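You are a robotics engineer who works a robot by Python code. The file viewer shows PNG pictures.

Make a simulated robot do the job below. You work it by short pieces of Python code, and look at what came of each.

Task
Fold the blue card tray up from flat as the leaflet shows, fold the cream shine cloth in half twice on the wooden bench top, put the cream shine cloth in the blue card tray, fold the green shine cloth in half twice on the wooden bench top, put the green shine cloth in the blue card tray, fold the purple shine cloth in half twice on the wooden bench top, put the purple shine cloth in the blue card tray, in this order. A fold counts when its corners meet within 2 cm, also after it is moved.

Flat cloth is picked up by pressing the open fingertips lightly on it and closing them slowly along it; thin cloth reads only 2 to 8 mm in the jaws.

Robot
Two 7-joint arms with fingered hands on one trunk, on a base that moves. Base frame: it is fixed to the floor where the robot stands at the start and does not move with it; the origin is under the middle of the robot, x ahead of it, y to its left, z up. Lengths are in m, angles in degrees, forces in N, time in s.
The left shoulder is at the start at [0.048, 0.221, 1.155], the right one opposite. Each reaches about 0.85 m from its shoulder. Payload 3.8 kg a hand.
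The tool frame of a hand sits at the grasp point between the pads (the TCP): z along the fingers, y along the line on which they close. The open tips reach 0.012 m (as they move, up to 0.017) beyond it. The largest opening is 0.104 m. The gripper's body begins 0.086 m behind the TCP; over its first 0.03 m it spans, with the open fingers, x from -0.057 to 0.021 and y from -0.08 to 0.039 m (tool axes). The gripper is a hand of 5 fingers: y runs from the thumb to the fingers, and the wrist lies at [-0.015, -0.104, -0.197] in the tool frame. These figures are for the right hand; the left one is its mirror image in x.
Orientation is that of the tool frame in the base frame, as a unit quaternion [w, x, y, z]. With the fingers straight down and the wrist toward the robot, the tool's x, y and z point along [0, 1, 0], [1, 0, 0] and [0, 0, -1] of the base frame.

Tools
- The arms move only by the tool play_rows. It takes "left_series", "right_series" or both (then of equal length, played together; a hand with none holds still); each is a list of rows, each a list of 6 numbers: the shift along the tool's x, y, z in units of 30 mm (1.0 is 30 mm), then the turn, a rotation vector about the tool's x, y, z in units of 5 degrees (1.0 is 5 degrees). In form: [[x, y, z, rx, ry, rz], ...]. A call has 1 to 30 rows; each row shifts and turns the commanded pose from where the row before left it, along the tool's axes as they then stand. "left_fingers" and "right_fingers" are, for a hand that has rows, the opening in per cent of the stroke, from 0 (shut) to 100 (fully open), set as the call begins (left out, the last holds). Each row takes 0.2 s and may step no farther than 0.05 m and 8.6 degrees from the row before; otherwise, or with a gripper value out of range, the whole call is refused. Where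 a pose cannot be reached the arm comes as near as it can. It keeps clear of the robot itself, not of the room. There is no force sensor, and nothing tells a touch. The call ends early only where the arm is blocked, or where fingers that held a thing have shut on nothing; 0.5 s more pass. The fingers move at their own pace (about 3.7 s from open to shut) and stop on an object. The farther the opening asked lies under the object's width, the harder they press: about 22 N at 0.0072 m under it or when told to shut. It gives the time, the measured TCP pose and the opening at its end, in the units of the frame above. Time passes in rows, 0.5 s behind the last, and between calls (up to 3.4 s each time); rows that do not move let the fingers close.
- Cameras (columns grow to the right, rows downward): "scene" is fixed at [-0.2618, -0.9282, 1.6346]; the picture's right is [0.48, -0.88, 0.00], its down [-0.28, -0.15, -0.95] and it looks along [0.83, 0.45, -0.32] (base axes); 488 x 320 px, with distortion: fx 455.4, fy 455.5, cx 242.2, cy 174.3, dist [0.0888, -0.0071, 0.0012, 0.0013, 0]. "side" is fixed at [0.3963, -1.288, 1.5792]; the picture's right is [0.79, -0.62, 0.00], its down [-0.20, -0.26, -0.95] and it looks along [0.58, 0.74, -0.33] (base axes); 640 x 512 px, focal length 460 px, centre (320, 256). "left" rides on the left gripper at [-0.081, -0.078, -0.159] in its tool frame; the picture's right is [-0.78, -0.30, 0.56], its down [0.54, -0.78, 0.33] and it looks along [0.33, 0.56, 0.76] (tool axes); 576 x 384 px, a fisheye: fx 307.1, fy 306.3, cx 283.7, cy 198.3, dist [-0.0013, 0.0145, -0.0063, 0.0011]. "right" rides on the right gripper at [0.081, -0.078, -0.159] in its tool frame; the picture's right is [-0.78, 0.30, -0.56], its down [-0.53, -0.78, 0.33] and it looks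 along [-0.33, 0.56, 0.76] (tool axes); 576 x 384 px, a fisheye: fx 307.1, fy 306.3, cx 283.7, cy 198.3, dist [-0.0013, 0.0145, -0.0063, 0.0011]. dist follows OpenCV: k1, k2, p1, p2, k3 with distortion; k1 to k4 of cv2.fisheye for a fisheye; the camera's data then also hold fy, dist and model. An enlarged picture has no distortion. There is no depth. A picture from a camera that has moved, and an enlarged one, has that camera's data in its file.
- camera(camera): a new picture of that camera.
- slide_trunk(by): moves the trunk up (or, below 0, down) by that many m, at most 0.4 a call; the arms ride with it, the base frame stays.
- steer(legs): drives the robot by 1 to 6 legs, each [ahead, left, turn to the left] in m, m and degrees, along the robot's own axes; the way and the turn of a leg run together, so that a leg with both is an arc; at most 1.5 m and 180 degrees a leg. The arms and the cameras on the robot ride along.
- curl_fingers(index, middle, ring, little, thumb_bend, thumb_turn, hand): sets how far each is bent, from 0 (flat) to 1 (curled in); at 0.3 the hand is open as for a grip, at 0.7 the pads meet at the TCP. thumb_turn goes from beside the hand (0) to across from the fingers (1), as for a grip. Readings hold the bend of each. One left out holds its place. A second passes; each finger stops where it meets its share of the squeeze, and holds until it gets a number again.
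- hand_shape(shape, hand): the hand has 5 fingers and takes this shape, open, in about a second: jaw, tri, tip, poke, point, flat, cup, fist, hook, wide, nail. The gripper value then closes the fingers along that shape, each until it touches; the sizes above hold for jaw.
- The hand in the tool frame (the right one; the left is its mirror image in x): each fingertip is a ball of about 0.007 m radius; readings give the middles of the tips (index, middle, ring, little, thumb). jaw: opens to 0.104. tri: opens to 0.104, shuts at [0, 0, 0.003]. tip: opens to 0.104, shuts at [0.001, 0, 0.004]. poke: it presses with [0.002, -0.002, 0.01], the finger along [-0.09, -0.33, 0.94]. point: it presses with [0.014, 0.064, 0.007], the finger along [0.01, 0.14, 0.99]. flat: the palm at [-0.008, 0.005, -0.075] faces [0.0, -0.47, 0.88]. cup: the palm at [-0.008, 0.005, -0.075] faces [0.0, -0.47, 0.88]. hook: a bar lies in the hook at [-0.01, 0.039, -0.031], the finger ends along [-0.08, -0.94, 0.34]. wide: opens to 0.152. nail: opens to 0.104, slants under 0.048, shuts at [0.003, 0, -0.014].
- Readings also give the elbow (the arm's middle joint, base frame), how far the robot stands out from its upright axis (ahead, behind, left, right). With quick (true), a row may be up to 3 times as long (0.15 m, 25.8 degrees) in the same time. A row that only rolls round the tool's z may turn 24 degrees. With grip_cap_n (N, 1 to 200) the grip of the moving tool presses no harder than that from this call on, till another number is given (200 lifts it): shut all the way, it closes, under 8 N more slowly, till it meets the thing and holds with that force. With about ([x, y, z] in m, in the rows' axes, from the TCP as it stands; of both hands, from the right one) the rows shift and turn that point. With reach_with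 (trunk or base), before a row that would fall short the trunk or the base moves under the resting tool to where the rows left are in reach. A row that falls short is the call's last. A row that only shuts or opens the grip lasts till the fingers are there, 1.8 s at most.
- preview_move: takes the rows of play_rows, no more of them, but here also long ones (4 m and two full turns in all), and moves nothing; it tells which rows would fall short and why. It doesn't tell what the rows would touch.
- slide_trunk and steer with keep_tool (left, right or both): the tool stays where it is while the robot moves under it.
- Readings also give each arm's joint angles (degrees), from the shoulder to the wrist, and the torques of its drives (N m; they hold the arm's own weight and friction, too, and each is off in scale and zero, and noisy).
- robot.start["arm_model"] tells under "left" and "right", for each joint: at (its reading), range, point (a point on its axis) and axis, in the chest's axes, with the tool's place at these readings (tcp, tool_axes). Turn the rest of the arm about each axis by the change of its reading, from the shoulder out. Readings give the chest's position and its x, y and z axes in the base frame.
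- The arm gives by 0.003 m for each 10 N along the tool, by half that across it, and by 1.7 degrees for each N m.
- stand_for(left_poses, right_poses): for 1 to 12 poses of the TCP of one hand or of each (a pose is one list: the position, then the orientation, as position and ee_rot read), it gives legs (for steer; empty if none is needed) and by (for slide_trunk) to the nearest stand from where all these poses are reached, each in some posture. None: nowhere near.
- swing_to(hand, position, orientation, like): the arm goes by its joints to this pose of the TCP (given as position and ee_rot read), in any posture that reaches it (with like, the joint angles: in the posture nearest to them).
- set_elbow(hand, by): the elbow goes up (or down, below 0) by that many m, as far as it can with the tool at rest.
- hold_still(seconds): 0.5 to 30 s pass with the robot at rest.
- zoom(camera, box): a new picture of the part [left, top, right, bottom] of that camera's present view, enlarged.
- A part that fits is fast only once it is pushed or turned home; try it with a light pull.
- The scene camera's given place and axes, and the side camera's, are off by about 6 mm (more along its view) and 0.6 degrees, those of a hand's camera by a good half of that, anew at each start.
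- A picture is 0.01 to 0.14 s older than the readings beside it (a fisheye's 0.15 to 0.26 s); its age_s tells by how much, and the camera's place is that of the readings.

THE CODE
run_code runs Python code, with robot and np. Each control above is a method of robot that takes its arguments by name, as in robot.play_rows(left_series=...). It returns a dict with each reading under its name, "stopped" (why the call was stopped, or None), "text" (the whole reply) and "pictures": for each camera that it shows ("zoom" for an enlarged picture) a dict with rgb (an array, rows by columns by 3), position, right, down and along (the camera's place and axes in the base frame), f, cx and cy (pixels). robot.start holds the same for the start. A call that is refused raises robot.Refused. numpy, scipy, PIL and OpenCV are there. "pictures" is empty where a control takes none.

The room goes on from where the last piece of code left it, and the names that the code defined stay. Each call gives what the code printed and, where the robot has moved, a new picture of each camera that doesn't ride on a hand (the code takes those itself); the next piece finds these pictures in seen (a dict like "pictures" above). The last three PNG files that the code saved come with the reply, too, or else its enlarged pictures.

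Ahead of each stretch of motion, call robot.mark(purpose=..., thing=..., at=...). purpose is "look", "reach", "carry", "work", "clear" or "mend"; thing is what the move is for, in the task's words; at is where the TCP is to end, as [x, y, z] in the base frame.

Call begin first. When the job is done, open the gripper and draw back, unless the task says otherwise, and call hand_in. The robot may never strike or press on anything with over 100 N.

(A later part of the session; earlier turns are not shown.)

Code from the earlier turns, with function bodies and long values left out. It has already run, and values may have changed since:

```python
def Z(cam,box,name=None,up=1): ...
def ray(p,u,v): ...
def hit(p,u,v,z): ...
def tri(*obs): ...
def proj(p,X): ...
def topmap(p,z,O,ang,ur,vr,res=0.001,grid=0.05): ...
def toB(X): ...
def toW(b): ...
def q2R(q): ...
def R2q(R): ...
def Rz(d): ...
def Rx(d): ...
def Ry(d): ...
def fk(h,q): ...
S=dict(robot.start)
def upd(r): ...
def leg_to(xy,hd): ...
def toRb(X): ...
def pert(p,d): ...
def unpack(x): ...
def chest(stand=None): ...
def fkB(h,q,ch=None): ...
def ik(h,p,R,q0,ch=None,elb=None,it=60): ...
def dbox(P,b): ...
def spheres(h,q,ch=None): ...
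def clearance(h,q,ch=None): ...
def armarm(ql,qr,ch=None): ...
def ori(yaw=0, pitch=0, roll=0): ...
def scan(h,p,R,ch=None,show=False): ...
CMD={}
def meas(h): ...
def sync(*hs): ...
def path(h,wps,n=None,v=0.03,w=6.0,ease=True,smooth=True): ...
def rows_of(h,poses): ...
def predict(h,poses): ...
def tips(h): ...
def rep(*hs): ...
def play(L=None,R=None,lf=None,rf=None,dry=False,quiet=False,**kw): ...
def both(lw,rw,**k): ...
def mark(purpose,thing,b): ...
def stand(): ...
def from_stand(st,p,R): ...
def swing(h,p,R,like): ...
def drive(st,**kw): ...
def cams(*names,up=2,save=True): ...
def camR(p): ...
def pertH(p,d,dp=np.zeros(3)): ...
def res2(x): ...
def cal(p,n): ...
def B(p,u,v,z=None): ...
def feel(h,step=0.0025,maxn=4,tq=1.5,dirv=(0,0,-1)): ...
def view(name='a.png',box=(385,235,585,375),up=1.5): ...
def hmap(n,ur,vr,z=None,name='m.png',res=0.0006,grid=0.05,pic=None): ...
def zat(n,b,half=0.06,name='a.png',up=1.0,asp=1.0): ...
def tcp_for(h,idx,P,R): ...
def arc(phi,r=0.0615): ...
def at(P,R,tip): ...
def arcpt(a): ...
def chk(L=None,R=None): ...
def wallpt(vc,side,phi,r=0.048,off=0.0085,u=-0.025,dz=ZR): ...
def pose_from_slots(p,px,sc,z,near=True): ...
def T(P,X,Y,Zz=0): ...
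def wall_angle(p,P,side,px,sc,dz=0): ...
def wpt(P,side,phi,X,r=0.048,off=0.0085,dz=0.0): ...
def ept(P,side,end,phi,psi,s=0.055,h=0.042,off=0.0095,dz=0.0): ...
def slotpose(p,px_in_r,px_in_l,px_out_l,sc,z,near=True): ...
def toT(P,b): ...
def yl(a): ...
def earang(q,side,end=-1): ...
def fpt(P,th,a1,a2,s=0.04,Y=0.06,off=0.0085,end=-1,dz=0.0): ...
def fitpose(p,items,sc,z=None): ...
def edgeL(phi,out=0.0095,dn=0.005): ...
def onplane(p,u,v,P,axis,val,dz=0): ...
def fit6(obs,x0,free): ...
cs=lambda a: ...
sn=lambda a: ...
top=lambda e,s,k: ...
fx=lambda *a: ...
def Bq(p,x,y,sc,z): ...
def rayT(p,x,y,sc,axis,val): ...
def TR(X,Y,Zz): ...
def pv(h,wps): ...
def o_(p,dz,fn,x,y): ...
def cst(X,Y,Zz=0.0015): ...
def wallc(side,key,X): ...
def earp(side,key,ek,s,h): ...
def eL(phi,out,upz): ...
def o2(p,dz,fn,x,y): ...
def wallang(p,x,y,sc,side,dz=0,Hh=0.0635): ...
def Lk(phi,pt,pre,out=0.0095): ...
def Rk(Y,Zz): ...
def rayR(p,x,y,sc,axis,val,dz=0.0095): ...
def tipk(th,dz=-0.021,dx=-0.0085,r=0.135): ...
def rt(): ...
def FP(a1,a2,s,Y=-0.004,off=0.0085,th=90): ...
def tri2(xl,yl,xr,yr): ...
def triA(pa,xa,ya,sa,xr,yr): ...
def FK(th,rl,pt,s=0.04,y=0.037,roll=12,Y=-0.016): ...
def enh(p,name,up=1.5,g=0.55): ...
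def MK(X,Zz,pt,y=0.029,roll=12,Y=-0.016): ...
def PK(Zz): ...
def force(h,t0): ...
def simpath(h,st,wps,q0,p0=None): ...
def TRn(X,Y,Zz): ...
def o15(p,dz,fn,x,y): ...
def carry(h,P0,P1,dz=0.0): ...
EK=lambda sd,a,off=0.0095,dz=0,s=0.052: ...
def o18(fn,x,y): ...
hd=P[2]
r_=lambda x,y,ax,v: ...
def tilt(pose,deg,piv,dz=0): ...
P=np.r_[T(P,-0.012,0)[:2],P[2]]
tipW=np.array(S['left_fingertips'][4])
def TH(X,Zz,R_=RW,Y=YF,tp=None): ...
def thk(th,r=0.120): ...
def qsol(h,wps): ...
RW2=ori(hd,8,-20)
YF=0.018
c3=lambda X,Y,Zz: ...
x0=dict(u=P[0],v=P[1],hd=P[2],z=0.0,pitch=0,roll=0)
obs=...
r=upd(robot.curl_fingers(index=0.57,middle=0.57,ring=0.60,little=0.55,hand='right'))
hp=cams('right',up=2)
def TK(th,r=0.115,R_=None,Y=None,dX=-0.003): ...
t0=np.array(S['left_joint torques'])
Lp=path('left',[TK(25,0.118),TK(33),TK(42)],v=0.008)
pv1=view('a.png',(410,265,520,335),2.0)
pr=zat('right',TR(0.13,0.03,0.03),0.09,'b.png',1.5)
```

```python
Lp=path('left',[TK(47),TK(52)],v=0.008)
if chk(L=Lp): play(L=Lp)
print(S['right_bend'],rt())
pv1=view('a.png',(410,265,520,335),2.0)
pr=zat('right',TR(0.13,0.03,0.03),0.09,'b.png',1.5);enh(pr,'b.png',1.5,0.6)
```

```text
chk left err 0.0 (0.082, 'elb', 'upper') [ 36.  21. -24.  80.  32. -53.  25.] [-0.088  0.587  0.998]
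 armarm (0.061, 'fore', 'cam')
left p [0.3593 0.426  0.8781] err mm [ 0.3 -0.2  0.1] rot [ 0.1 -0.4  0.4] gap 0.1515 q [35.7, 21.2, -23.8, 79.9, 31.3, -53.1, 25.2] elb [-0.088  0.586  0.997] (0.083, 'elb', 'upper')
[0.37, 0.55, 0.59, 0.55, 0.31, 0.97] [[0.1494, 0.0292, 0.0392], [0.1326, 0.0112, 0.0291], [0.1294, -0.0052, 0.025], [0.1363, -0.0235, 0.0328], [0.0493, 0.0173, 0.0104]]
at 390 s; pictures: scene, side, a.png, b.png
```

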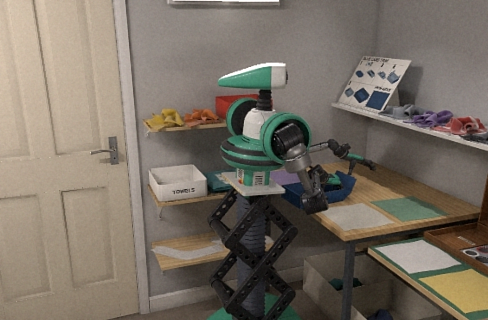

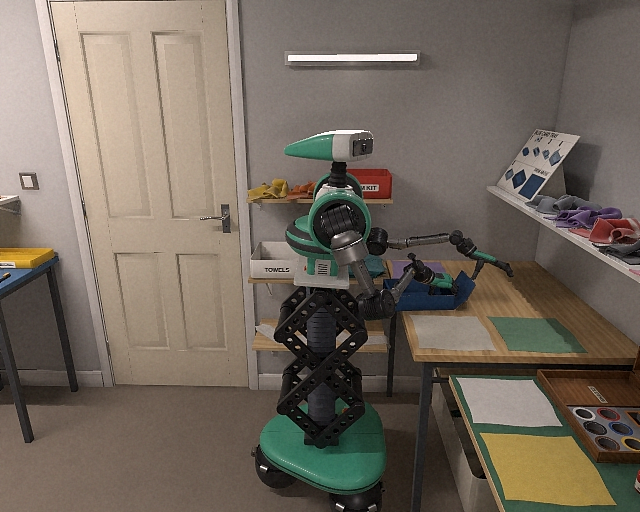

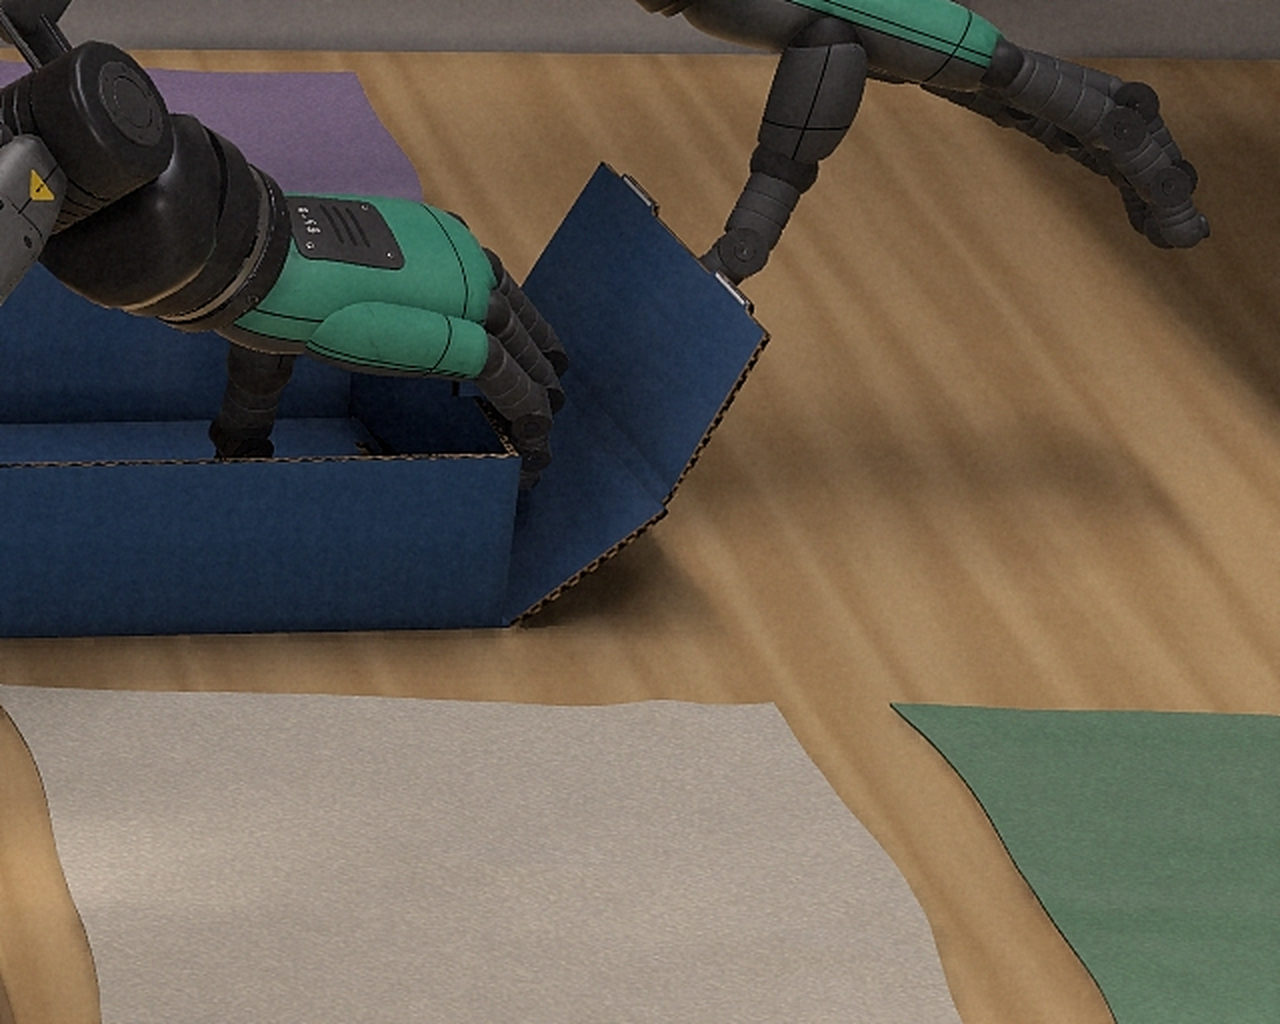

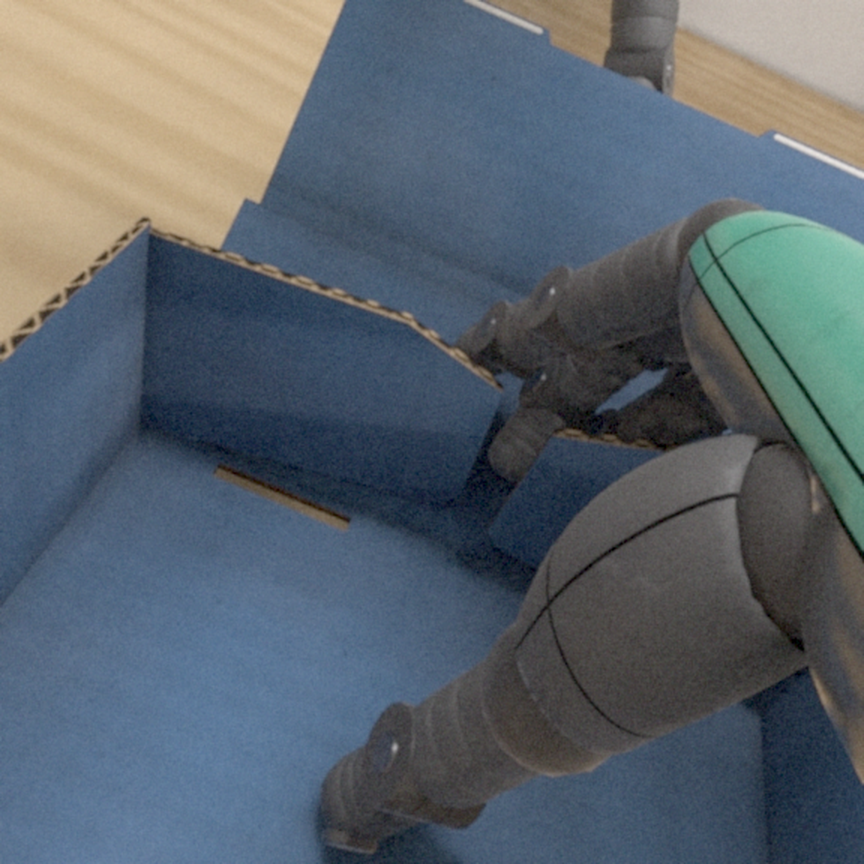

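```python
r=upd(robot.curl_fingers(index=0.58,middle=0.60,ring=0.63,little=0.62,hand='right'));print(r['stopped'],S['right_bend'],rt())
Pq=np.array([P[0]-0.003,P[1],P[2]])
def FP(th,a1,a2,s=0.045,R_=None,tp=None,Y=None,off=0.0095): return at(fpt(Pq,th,a1,a2,s,YF if Y is None else Y,off,1),RW2 if R_ is None else R_,tipW if tp is None else tp)
print(toT(P,tips('left')[4]),toT(P,fpt(Pq,37,12,13,0.045,YF,0.0095,1)),toT(P,fpt(Pq,52,13,13,0.042,YF,0.0095,1)))
Lp=path('left',[FP(45,12,13,0.043),FP(52,13,13,0.040)],v=0.008)
if chk(L=Lp): play(L=Lp)
print(S['right_bend'],rt())
pv1=view('a.png',(410,265,520,335),2.0)
pr=zat('right',TR(0.13,0.03,0.03),0.09,'b.png',1.5);enh(pr,'b.png',1.5,0.6)
```

```text
None [0.44, 0.6, 0.63, 0.62, 0.3, 0.97] [[0.1408, 0.0289, 0.0341], [0.1276, 0.0102, 0.0271], [0.1262, -0.0054, 0.0234], [0.1281, -0.0243, 0.03], [0.0497, 0.0174, 0.0103]]
[0.1992 0.0188 0.0866] [0.2069 0.0181 0.0798] [0.1818 0.0181 0.0968]
 chk left err 0.0 (0.082, 'elb', 'upper') [ 33.  23. -23.  86.  31. -56.  27.] [-0.1    0.596  0.993]
 armarm (0.063, 'fore', 'cam')
left p [0.3418 0.4252 0.8889] err mm [ 0.7 -0.4  0.8] rot [ 0.1 -0.6 -0. ] gap 0.1515 q [32.9, 23.0, -23.0, 86.2, 31.0, -55.5, 26.9] elb [-0.101  0.595  0.993] (0.083, 'elb', 'upper')
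[0.47, 0.6, 0.63, 0.62, 0.34, 0.97] [[0.1361, 0.029, 0.0337], [0.1274, 0.0101, 0.0282], [0.126, -0.0054, 0.0244], [0.1279, -0.0243, 0.0311], [0.0479, 0.0164, 0.0112]]
at 392 s; pictures: scene, side, a.png, b.png
```

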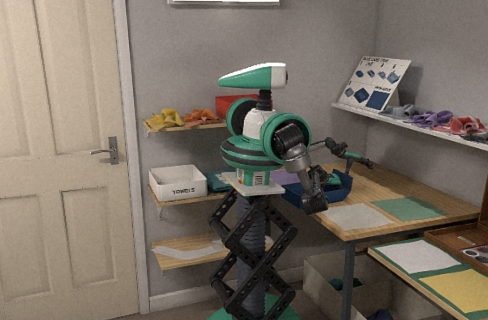

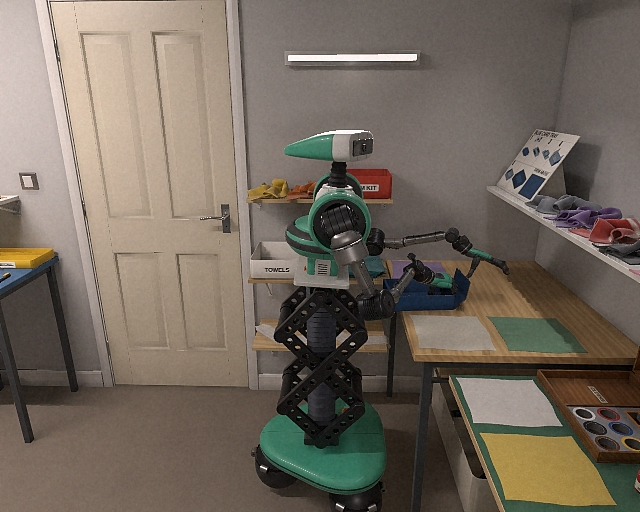

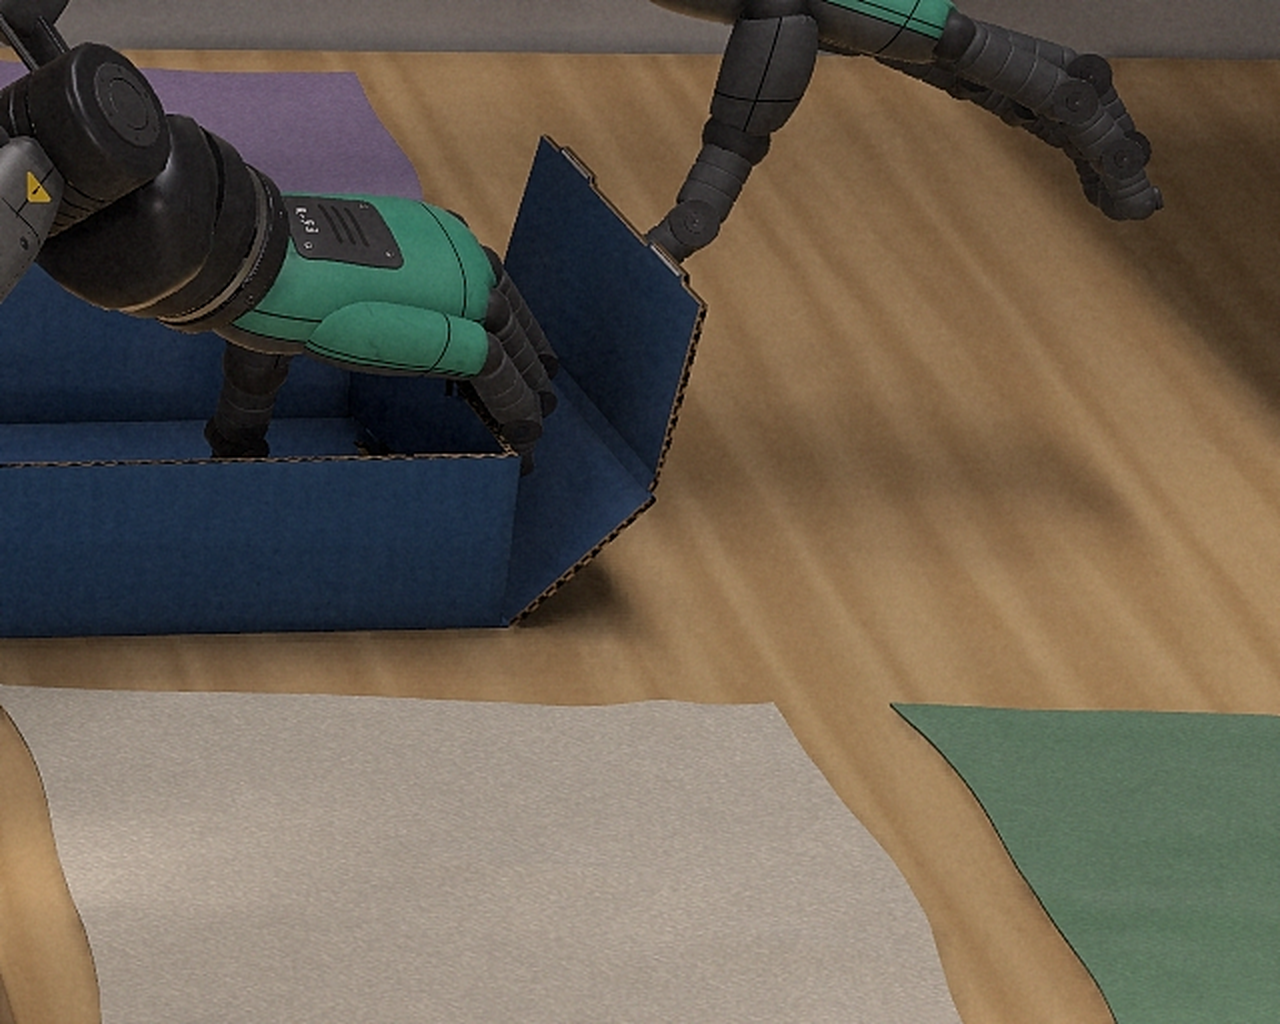

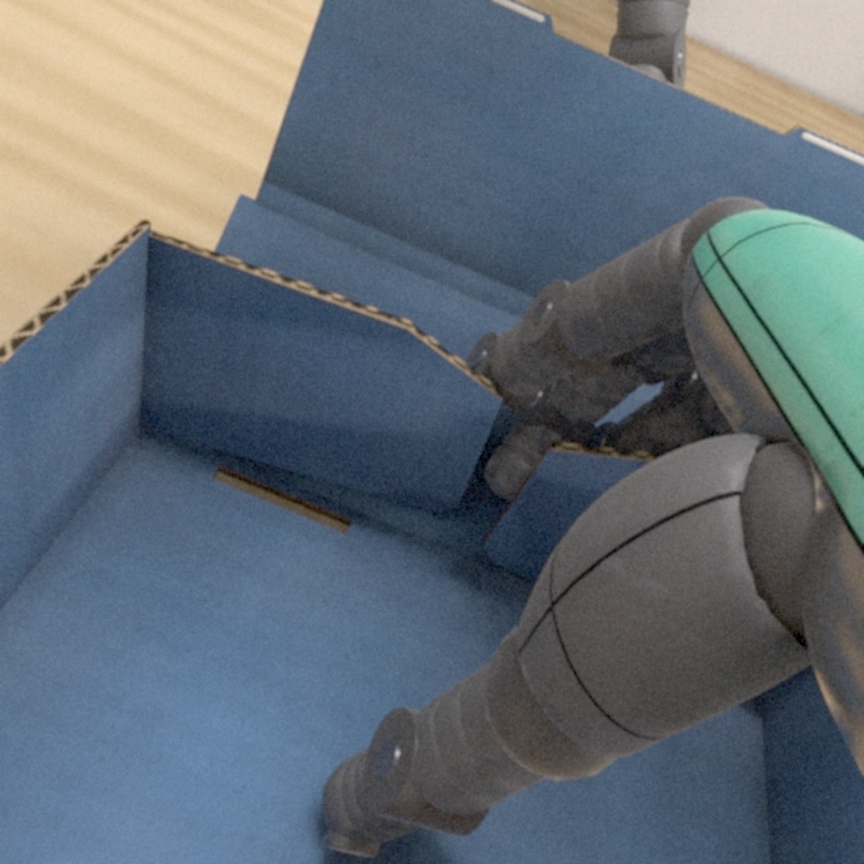

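```python
_c=np.polyfit([0.084,0.06,0.035,0.008],[-0.0154,0.002,0.008,0.003],3)
def thumbW(pc):
    y=0.152*pc/100/2+0.008;return np.array([0,-y,np.polyval(_c,y)])
RL=ori(hd,-10,-18)
goal=at(T(P,0.206,YF,0.076),RL,thumbW(62))
Lp=path('left',[goal],n=8)
print(pv('left',[goal]))
if chk(L=Lp):
    mark('work','blue card tray: far flap',goal[0]);play(L=Lp,lf=62)
print(np.array(S['left_fingertips']).round(4),toT(P,tips('left')[4]))
p0,R0_=CMD['right']
Rp=path('right',[(p0+[0.002,0,0.03],R0_),(p0+[-0.008,-0.005,0.068],R0_)],v=0.018)
pv1=view('a.png',(410,265,520,335),1.5)
print(chk(R=Rp))
```

```text
every row is in reach | left fingertips at the last pose, as now bent (base frame): [[2.051, -0.409, 0.867], [2.06, -0.396, 0.861], [2.071, -0.383, 0.86], [2.083, -0.363, 0.875], [1.927, -0.301, 0.896]]
 chk left err 0.0 (0.068, 'elb', 'upper') [ 44.  19. -26.  71.  37. -71.  25.] [-0.057  0.578  1.022]
 armarm (0.064, 'fore', 'cam')
left p [0.335  0.4311 0.8665] err mm [-0.3 -0.4  0.3] rot [ 0.1 -0.3 -0.1] gap 0.0967 q [43.9, 19.4, -25.5, 71.2, 36.8, -70.9, 24.7] elb [-0.057  0.578  1.021] (0.069, 'elb', 'upper')
[[-0.0056  0.0505  0.0046]
 [ 0.0107  0.0542  0.0042]
 [ 0.026   0.055   0.0001]
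 [ 0.0426  0.0532 -0.0176]
 [-0.0004 -0.0543  0.0027]] [0.2067 0.0177 0.0773]
 chk right err 0.0001 (0.079, 'palm2', 'bench') [ 28.   7. -59. 104. -12. -64.  67.] [-0.116  0.037  0.958]
 armarm (0.062, 'fore', 'cam')
True
at 394 s; pictures: scene, side, a.png
```

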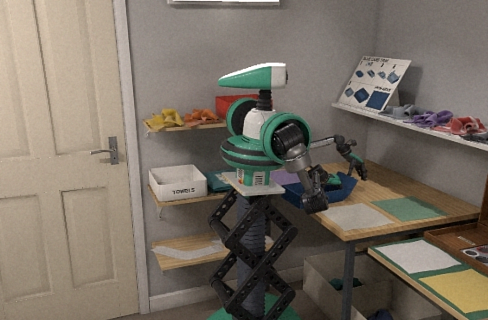

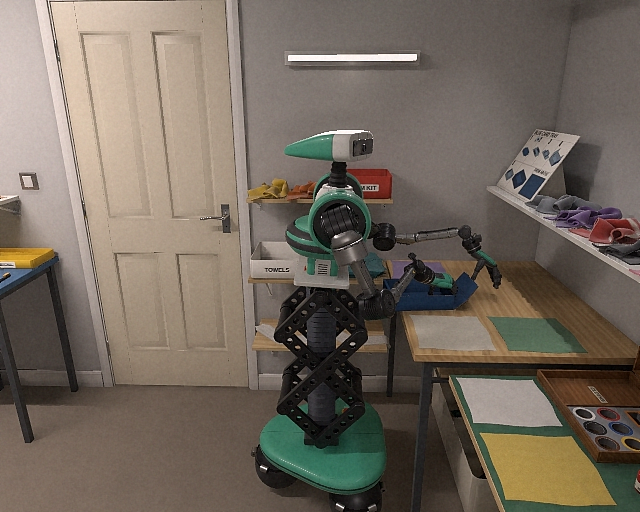

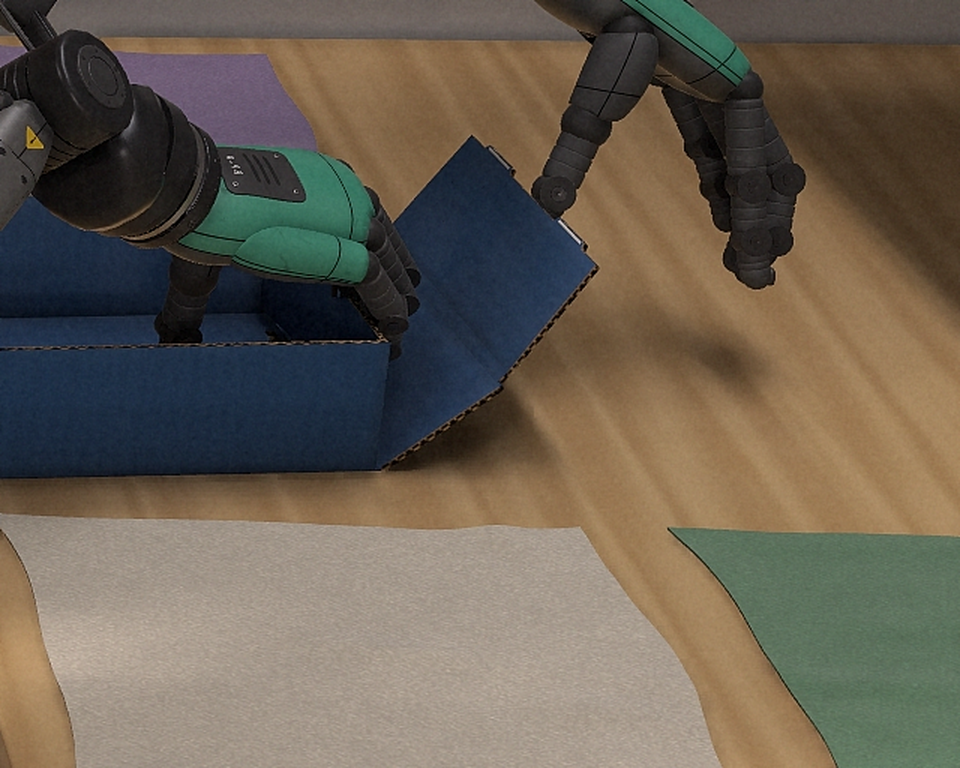

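```python
mark('reach','blue card tray: right wall',TR(-0.03,-0.08,0.10))
play(R=Rp)
RP=ori(hd+94,8)
pW=(TR(-0.032,-0.080,0.098),RP)
Rw=[(CMD['right'][0]*0.6+pW[0]*0.4+[0,0,0.012],ori(hd+35,14,13)),pW]
Rp=path('right',Rw,v=0.03,w=7.5)
if chk(R=Rp): play(R=Rp,rf=35)
print(rt())
pv1=view('a.png',(390,255,520,345),2.0)
hp=cams('right',up=2)
```

```text
right p [0.172  0.4193 0.8988] err mm [-0.3 -0.4  0.5] rot [-0.1 -0.3  0. ] gap 0.0756 q [28.2, 7.6, -59.1, 104.2, -12.0, -64.4, 67.1] elb [-0.117  0.037  0.958] (0.134, 'elb', 'bench')
 chk right err 0.0 (0.135, 'elb', 'bench') [ 55.  39. -72. 116.  80. -55. -30.] [-0.053 -0.11   1.069]
 armarm (0.078, 'fore', 'cam')
right p [0.0453 0.322  0.9039] err mm [-0.7 -0.2  0.4] rot [ 0.2 -0.   0. ] gap 0.0373 q [53.4, 38.5, -70.9, 116.3, 79.6, -55.3, -30.2] elb [-0.055 -0.11   1.066] (0.16, 'palm2', 'bench')
[[-0.0408, -0.055, 0.098], [-0.0229, -0.0544, 0.0983], [-0.0076, -0.0529, 0.1006], [0.0077, -0.0519, 0.1144], [-0.0308, -0.1058, 0.0915]]
at 399 s; pictures: scene, side, a.png, h.png
```

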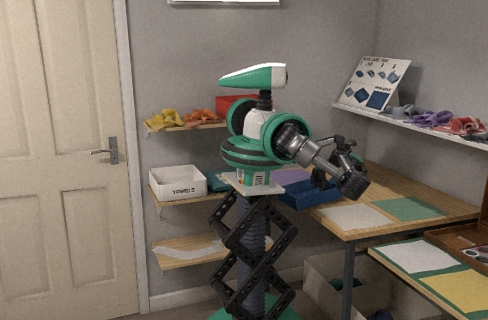

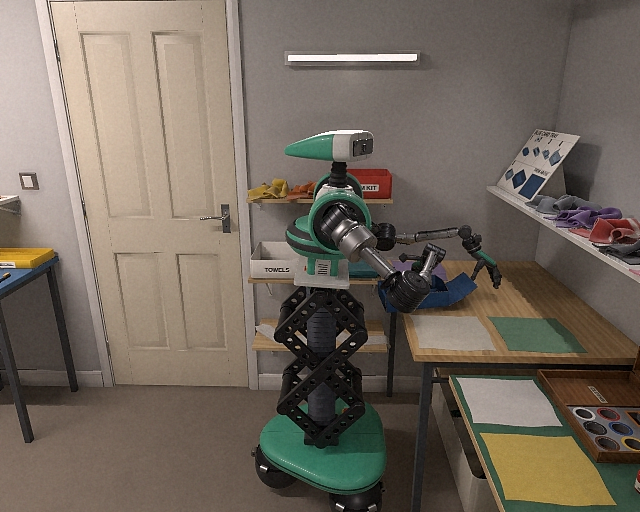

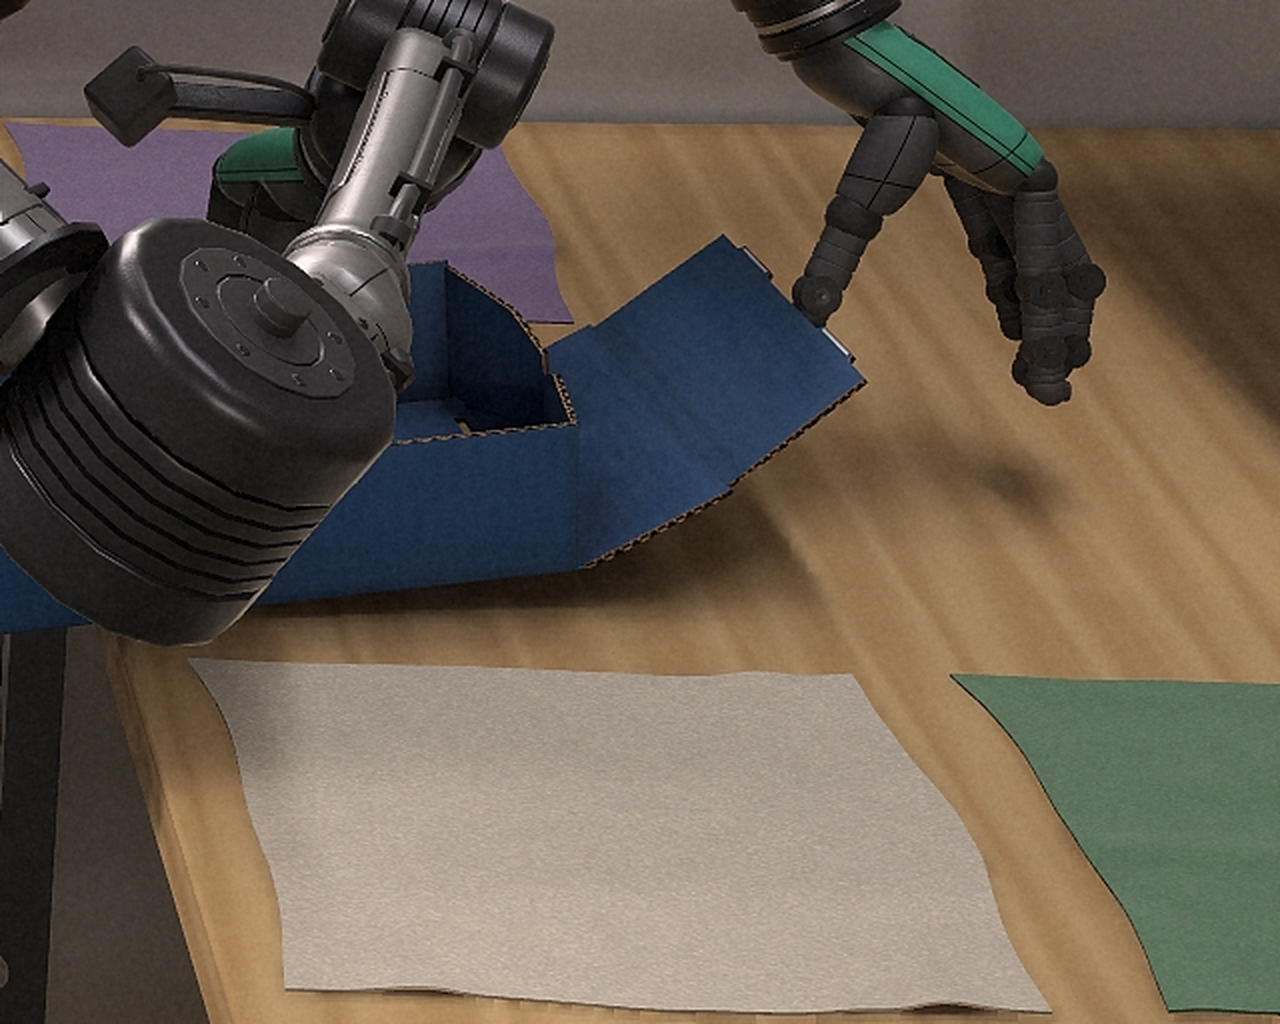

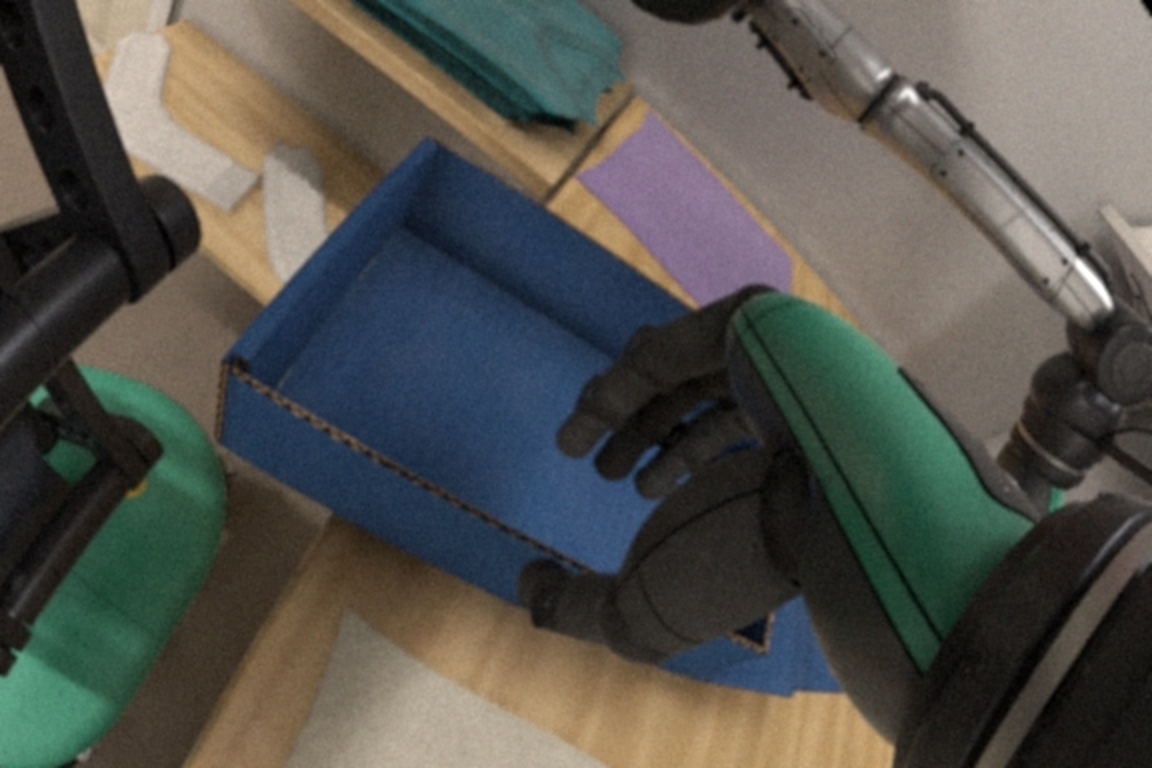

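```python
pr=cal(hp['right'],'right')
x0=dict(u=P[0],v=P[1],hd=P[2],z=0.005,pitch=-6,roll=0)
obs=[(pr,0.0095,c3(-0.125,0.090,0.064),(430/2,140/2)),(pr,0.0095,c3(-0.125,-0.090,0.064),(224/2,360/2)),(pr,0.0095,c3(-0.125,-0.089,0.0),(219/2,443/2)),(pr,0.0095,c3(0.122,-0.090,0.0635),(766/2,650/2)),(pr,0.0095,c3(-0.115,0.086,0.002),(405/2,228/2))]
fr=fit6(obs,x0,['u','v','hd','z','pitch'])
obs=[(pv1,0,c3(0.122,-0.089,-0.001),(581/2,568/2)),(pv1,0,c3(0.121,0.087,0.001),(450/2,400/2)),(pv1,0,c3(0.122,0.090,0.0635),(446/2,261/2)),(pv1,0,c3(0.122,-0.090,0.0635),(576/2,423/2))]
x0=dict(fr);x0['v']-=0.003
fs=fit6(obs,x0,['u','hd','z'])
```

```text
{'u': 0.0543, 'v': 0.4163, 'hd': 4.2672, 'z': -0.0005, 'pitch': -6.8618, 'roll': 0.0} res mm [ 0.1 -0.4 -0.2  0.8  0.1 -0.9  0.1 -0.  -0.1  0.4]
{'u': 0.0516, 'v': 0.4133, 'hd': 5.0597, 'z': 0.0036, 'pitch': -6.8618, 'roll': 0.0} res mm [-0.   2.3  0.3 -2.2 -0.5 -1.1  0.2  1.1]
at 399 s; pictures: none, as the robot has not moved
```

```python
PR=np.array([0.0543,0.4163,4.3])
RP=ori(PR[2]+92,8)
pW=(T(PR,-0.018,-0.0885,0.039+0.0095),RP)
Rp=path('right',[(pW[0]+[0,0,0.035],RP),pW],v=0.015)
if chk(R=Rp):
    mark('reach','blue card tray: right wall',pW[0]);play(R=Rp,rf=14)
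    play(R=[CMD['right']],rf=0,grip_cap_n=22)
print([toT(PR,t-[0,0,0.0095]).round(4).tolist() for t in tips('right')])
pv1=view('a.png',(390,255,520,345),1.5)
hp=cams('right',up=2)
```

```text
chk right err 0.0001 (0.1, 'palm2', 'bench') [ 49.  37. -74. 110.  77. -51. -36.] [-0.065 -0.1    1.046]
 armarm (0.159, 'fore', 'palm2')
right p [0.0426 0.3266 0.8453] err mm [-0.3 -0.1  0.8] rot [ 0.2  0.  -0.1] gap 0.0132 q [48.5, 36.6, -73.9, 110.3, 76.9, -50.7, -36.0] elb [-0.066 -0.101  1.045] (0.1, 'palm2', 'bench')
right p [0.0424 0.3266 0.8449] err mm [-0.6 -0.1  0.4] rot [ 0.1 -0.1  0.4] gap 0.0 q [48.6, 36.5, -74.0, 110.2, 77.0, -50.8, -36.4] elb [-0.066 -0.101  1.045] (0.1, 'palm2', 'bench')
[[-0.0238, -0.0812, 0.0372], [-0.0077, -0.0807, 0.0374], [0.0081, -0.0814, 0.039], [0.024, -0.0829, 0.0518], [-0.018, -0.0939, 0.0356]]
at 402 s; pictures: scene, side, a.png, h.png
```

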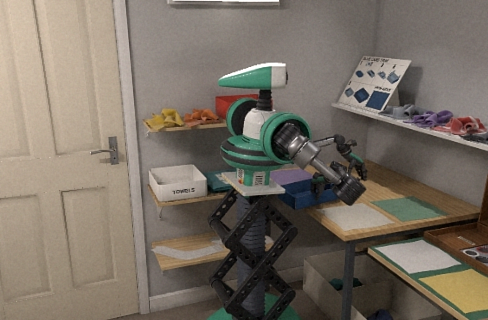

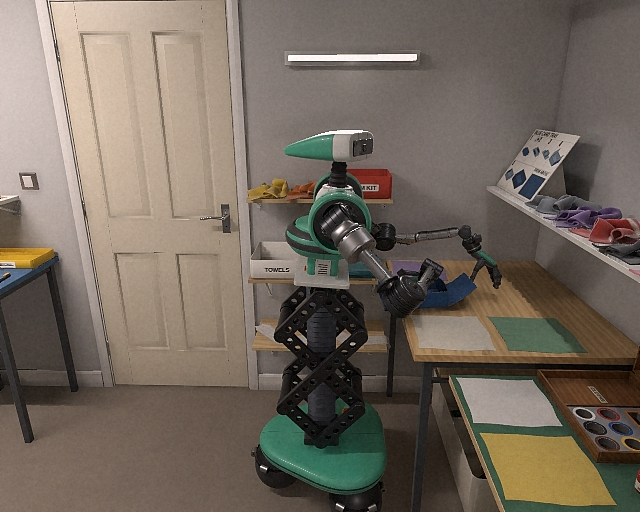

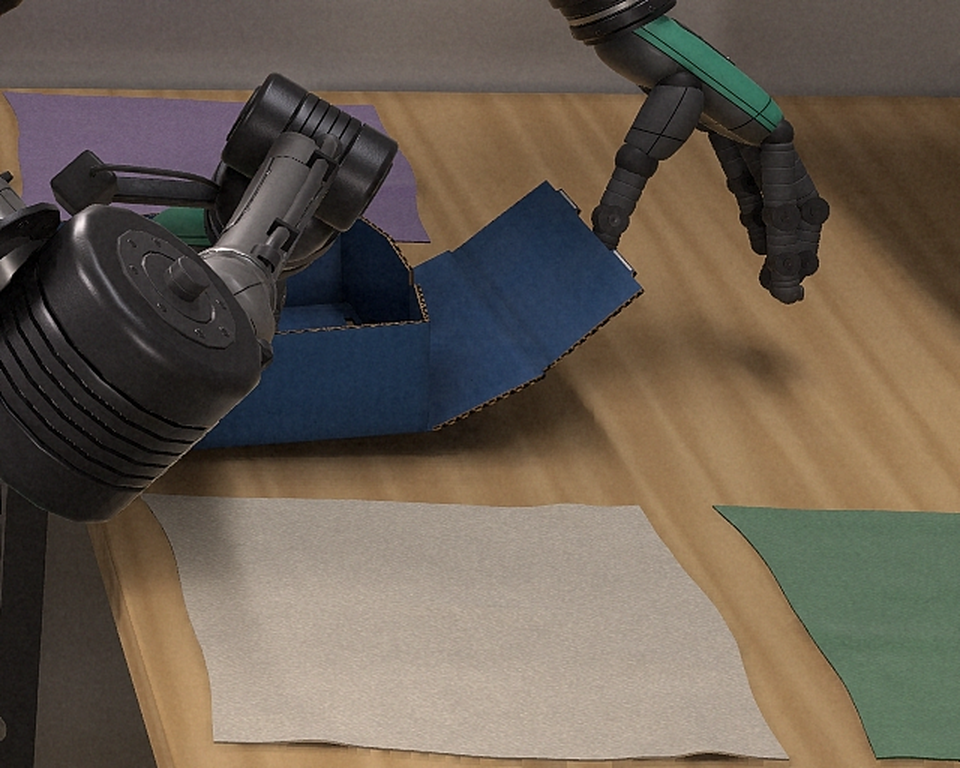

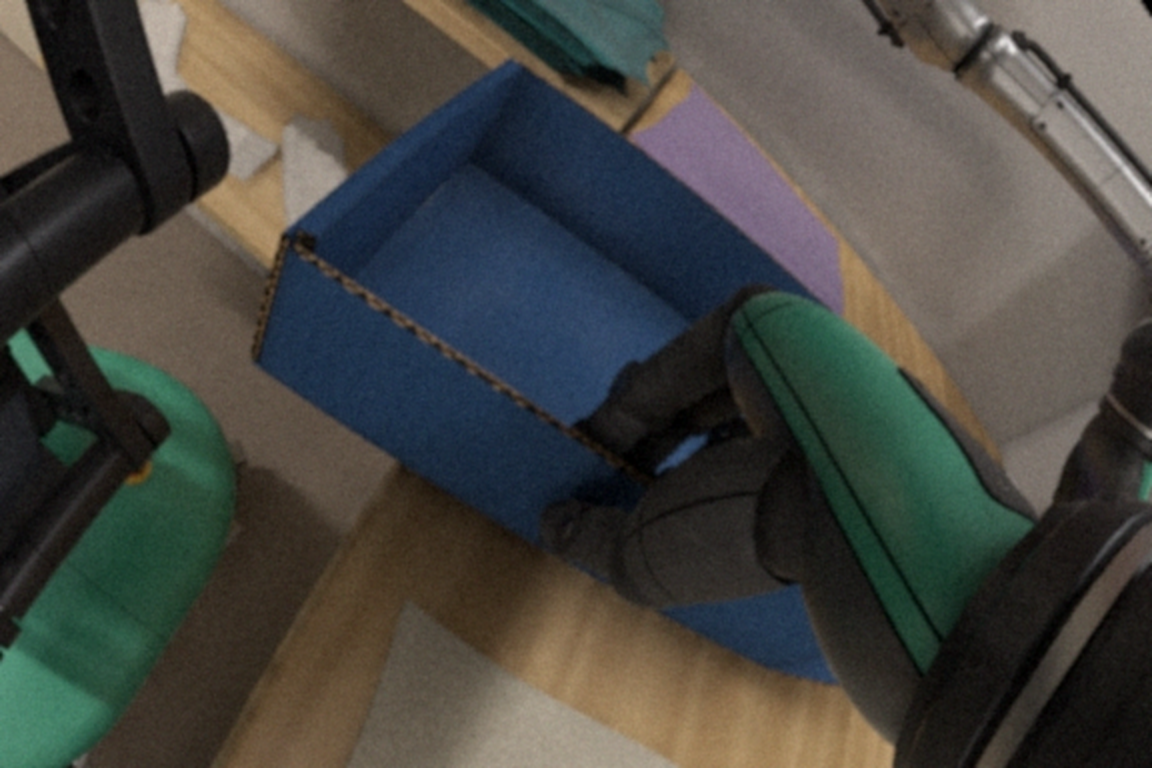

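```python
pr=cal(hp['right'],'right')
x0=dict(u=PR[0],v=PR[1],hd=PR[2],z=0.0,pitch=-6,roll=0)
obs=[(pr,0.0095,c3(-0.125,0.090,0.064),(512/2,60/2)),(pr,0.0095,c3(-0.125,-0.090,0.064),(284/2,237/2)),(pr,0.0095,c3(-0.125,-0.089,0.0),(253/2,357/2)),(pr,0.0095,c3(-0.115,0.086,0.002),(470/2,164/2))]
fr=fit6(obs,x0,['u','v','hd','z','pitch'])
obs=[(pv1,0,c3(0.122,-0.089,-0.001),(432/1.5,430/1.5)),(pv1,0,c3(0.121,0.087,0.001),(345/1.5,303/1.5)),(pv1,0,c3(0.122,-0.090,0.0635),(428/1.5,321/1.5))]
x0=dict(fr);x0['v']-=0.003
fs=fit6(obs,x0,['u','hd','z'])
P=np.array([fr['u']-0.002,fr['v']-0.003,fr['hd']]);hd=P[2]
print(rayR(pv1,546,378,1.5,1,-0.088,dz=0),rayR(pv1,643,290,1.5,1,-0.085,dz=0),rayR(pv1,432,430,1.5,1,-0.089,dz=0),toT(P,tips('left')[4]))
```

```text
{'u': 0.0541, 'v': 0.4236, 'hd': 2.171, 'z': -0.0019, 'pitch': -5.0417, 'roll': 0.0} res mm [-0.1  0.9 -0.4  0.   0.1  0.3  0.3 -1.2]
{'u': 0.0521, 'v': 0.4206, 'hd': 2.7997, 'z': 0.0045, 'pitch': -5.0417, 'roll': 0.0} res mm [-1.1  1.8 -0.1 -2.3  1.2  0.5]
[ 0.1808 -0.088   0.0459] [ 0.2274 -0.085   0.0944] [ 0.1234 -0.089   0.0167] [ 0.2295 -0.0002  0.0771]
at 402 s; pictures: none, as the robot has not moved
```

```python
print([ (j['range']) for j in robot.start['arm_model']['left']['joints']] if 'joints' in robot.start['arm_model']['left'] else robot.start['arm_model']['left'].keys())
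P1=np.array([0.131,0.415,1.0])
def LP(Pt,X,Zz,pit,pc,Y=-0.004,roll=-15): return at(T(Pt,X,Y,Zz),ori(Pt[2],pit,roll),thumbW(pc))
def fing(pose,pc,Pt):
    y=0.152*pc/200+0.007;zz=np.polyval(_c,y+0.001)+0.002
    return [toT(Pt,pose[0]+pose[1]@np.array(t)).round(3).tolist() for t in([-0.006,y,zz],[0.027,y,zz-0.004],[0.043,y,zz-0.02])]
seq=[(0.115,0.102,-10,62),(0.088,0.094,-16,45),(0.072,0.075,-18,33),(0.070,0.050,-12,33),(0.085,0.024,-4,24),(0.100,0.014,0,15)]
wps=[LP(P1,*s) for s in seq]
for s,w in zip(seq,wps): print(s,fing(w,s[3],P1))
keep=CMD['left'];q=np.array(S['left_joint angles'])
for r_ in simpath('left',stand(),wps,q): print(r_[0].round(0),r_[1:])
print(pv('left',wps))
```

```text
dict_keys(['at', 'range', 'point', 'axis', 'slides', 'tcp', 'tool_axes'])
(0.115, 0.102, -10, 62) [[0.223, -0.01, 0.083], [0.222, 0.023, 0.078], [0.224, 0.042, 0.089]]
(0.088, 0.094, -16, 45) [[0.168, -0.01, 0.071], [0.167, 0.023, 0.066], [0.17, 0.042, 0.077]]
(0.072, 0.075, -18, 33) [[0.134, -0.01, 0.055], [0.132, 0.023, 0.05], [0.136, 0.042, 0.061]]
(0.07, 0.05, -12, 33) [[0.134, -0.01, 0.036], [0.133, 0.023, 0.032], [0.135, 0.042, 0.043]]
(0.085, 0.024, -4, 24) [[0.136, -0.01, 0.02], [0.136, 0.023, 0.015], [0.137, 0.042, 0.027]]
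(0.1, 0.014, 0, 15) [[0.138, -0.01, 0.014], [0.138, 0.023, 0.009], [0.138, 0.042, 0.02]]
[ 42.  22. -26.  88.  34. -80.  31.] (np.float64(0.0), (0.074, 'elb', 'upper'), array([-0.07,  0.59,  1.  ]))
[ 39.  24. -26.  93.  36. -86.  33.] (np.float64(0.0), (0.075, 'elb', 'upper'), array([-0.08,  0.6 ,  1.  ]))
[ 35.  25. -26.  96.  37. -87.  35.] (np.float64(0.0), (0.079, 'elb', 'upper'), array([-0.1 ,  0.61,  0.99]))
[ 29.  27. -26. 100.  33. -79.  35.] (np.float64(0.0), (0.072, 'elb', 'shirts'), array([-0.12,  0.61,  0.98]))
[ 24.  28. -26. 101.  27. -68.  35.] (np.float64(0.0), (0.063, 'elb', 'shirts'), array([-0.14,  0.62,  0.97]))
[ 22.  28. -26. 101.  25. -62.  35.] (np.float64(0.0), (0.06, 'elb', 'shirts'), array([-0.15,  0.62,  0.97]))
every row is in reach | left fingertips at the last pose, as now bent (base frame): [[1.945, -0.35, 0.814], [1.958, -0.339, 0.81], [1.97, -0.327, 0.81], [1.982, -0.312, 0.822], [1.869, -0.278, 0.814]]
at 402 s; pictures: scene, side
```

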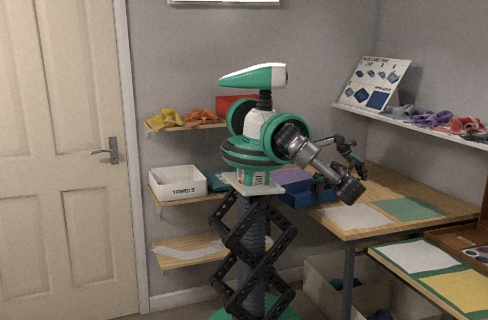

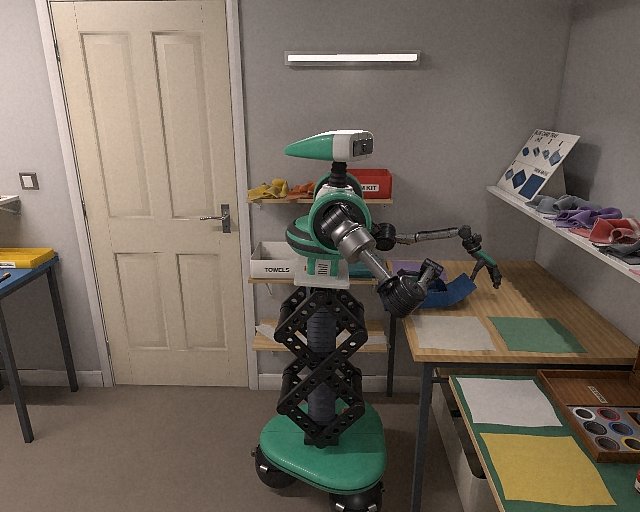

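```python
P0=P.copy();ex=Rz(hd)@np.array([1.,0,0]);ey=Rz(hd)@np.array([0,1.,0])
piv=T(P0,-0.059,-0.088,0.0095)
Rlev=tilt(CMD['right'],-5.0,piv)
print(Rlev[0]-CMD['right'][0])
def rcarry(base,Pa,Pb,dz):
    D=Rz(Pb[2]-Pa[2]);return (D@(base[0]-[Pa[0],Pa[1],0])+[Pb[0],Pb[1],dz],D@base[1])
# key frames: fraction of the tray's way, lift, thumb (X,Z), pitch, roll
Y0=0.0
keys=[(0,None),(4,(0.20,0.002,0.208,0.076,-10,-18)),(8,(0.45,0.006,0.182,0.091,-10,-17)),(13,(0.80,0.006,0.145,0.096,-10,-16)),(17,(1.0,0.004,0.122,0.100,-10,-15)),(19,(1.0,-0.003,0.117,0.101,-10,-15))]
Lp=[];Rp=[];kl,kr=CMD['left'],CMD['right']
for (n0,_),(n1,k) in zip(keys[:-1],keys[1:]):
    f,dz,X,Zz,pit,roll=k;Pk=P0+(P1-P0)*f
    lw=LP(Pk,X,Zz+max(dz,0),pit,62,Y=Y0-0.004*f,roll=roll);rw=rcarry(Rlev,P0,Pk,dz)
    Lp+=path('left',[lw],n=n1-n0,ease=False);Rp+=path('right',[rw],n=n1-n0,ease=False);CMD['left'],CMD['right']=lw,rw
CMD['left'],CMD['right']=kl,kr
if chk(L=Lp,R=Rp):
    mark('work','blue card tray: far wall up',Lp[-1][0]);play(L=Lp,R=Rp)
    P=P1.copy();hd=P[2];ex=Rz(hd)@np.array([1.,0,0]);ey=Rz(hd)@np.array([0,1.,0])
pv1=view('a.png',(400,255,520,340),2.0)
hp=cams('left','right',up=1.5)
```

```text
[ 0.0032  0.0001 -0.0042]
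 chk left err 0.0 (0.067, 'elb', 'upper') [ 41.  21. -27.  83.  34. -78.  30.] [-0.069  0.587  1.013]
 chk right err 0.0001 (0.091, 'palm2', 'bench') [ 53.  28. -70.  89.  91. -57. -49.] [-0.039 -0.063  1.048]
 armarm (0.133, 'cam', 'wr2')
left p [0.3031 0.4145 0.8928] err mm [ 0.1 -0.6  1.5] rot [-0.3  0.1  0.1] gap 0.0957 q [41.0, 21.3, -26.7, 83.3, 34.6, -78.3, 29.8] elb [-0.069  0.587  1.014] (0.069, 'elb', 'upper')
right p [0.1221 0.3213 0.8399] err mm [-1.1 -0.   2.6] rot [-0.  -0.4  0.5] gap 0.0 q [53.0, 28.5, -70.0, 89.4, 91.1, -57.3, -49.6] elb [-0.039 -0.064  1.049] (0.094, 'palm2', 'bench')
at 406 s; pictures: scene, side, a.png, h.png
```

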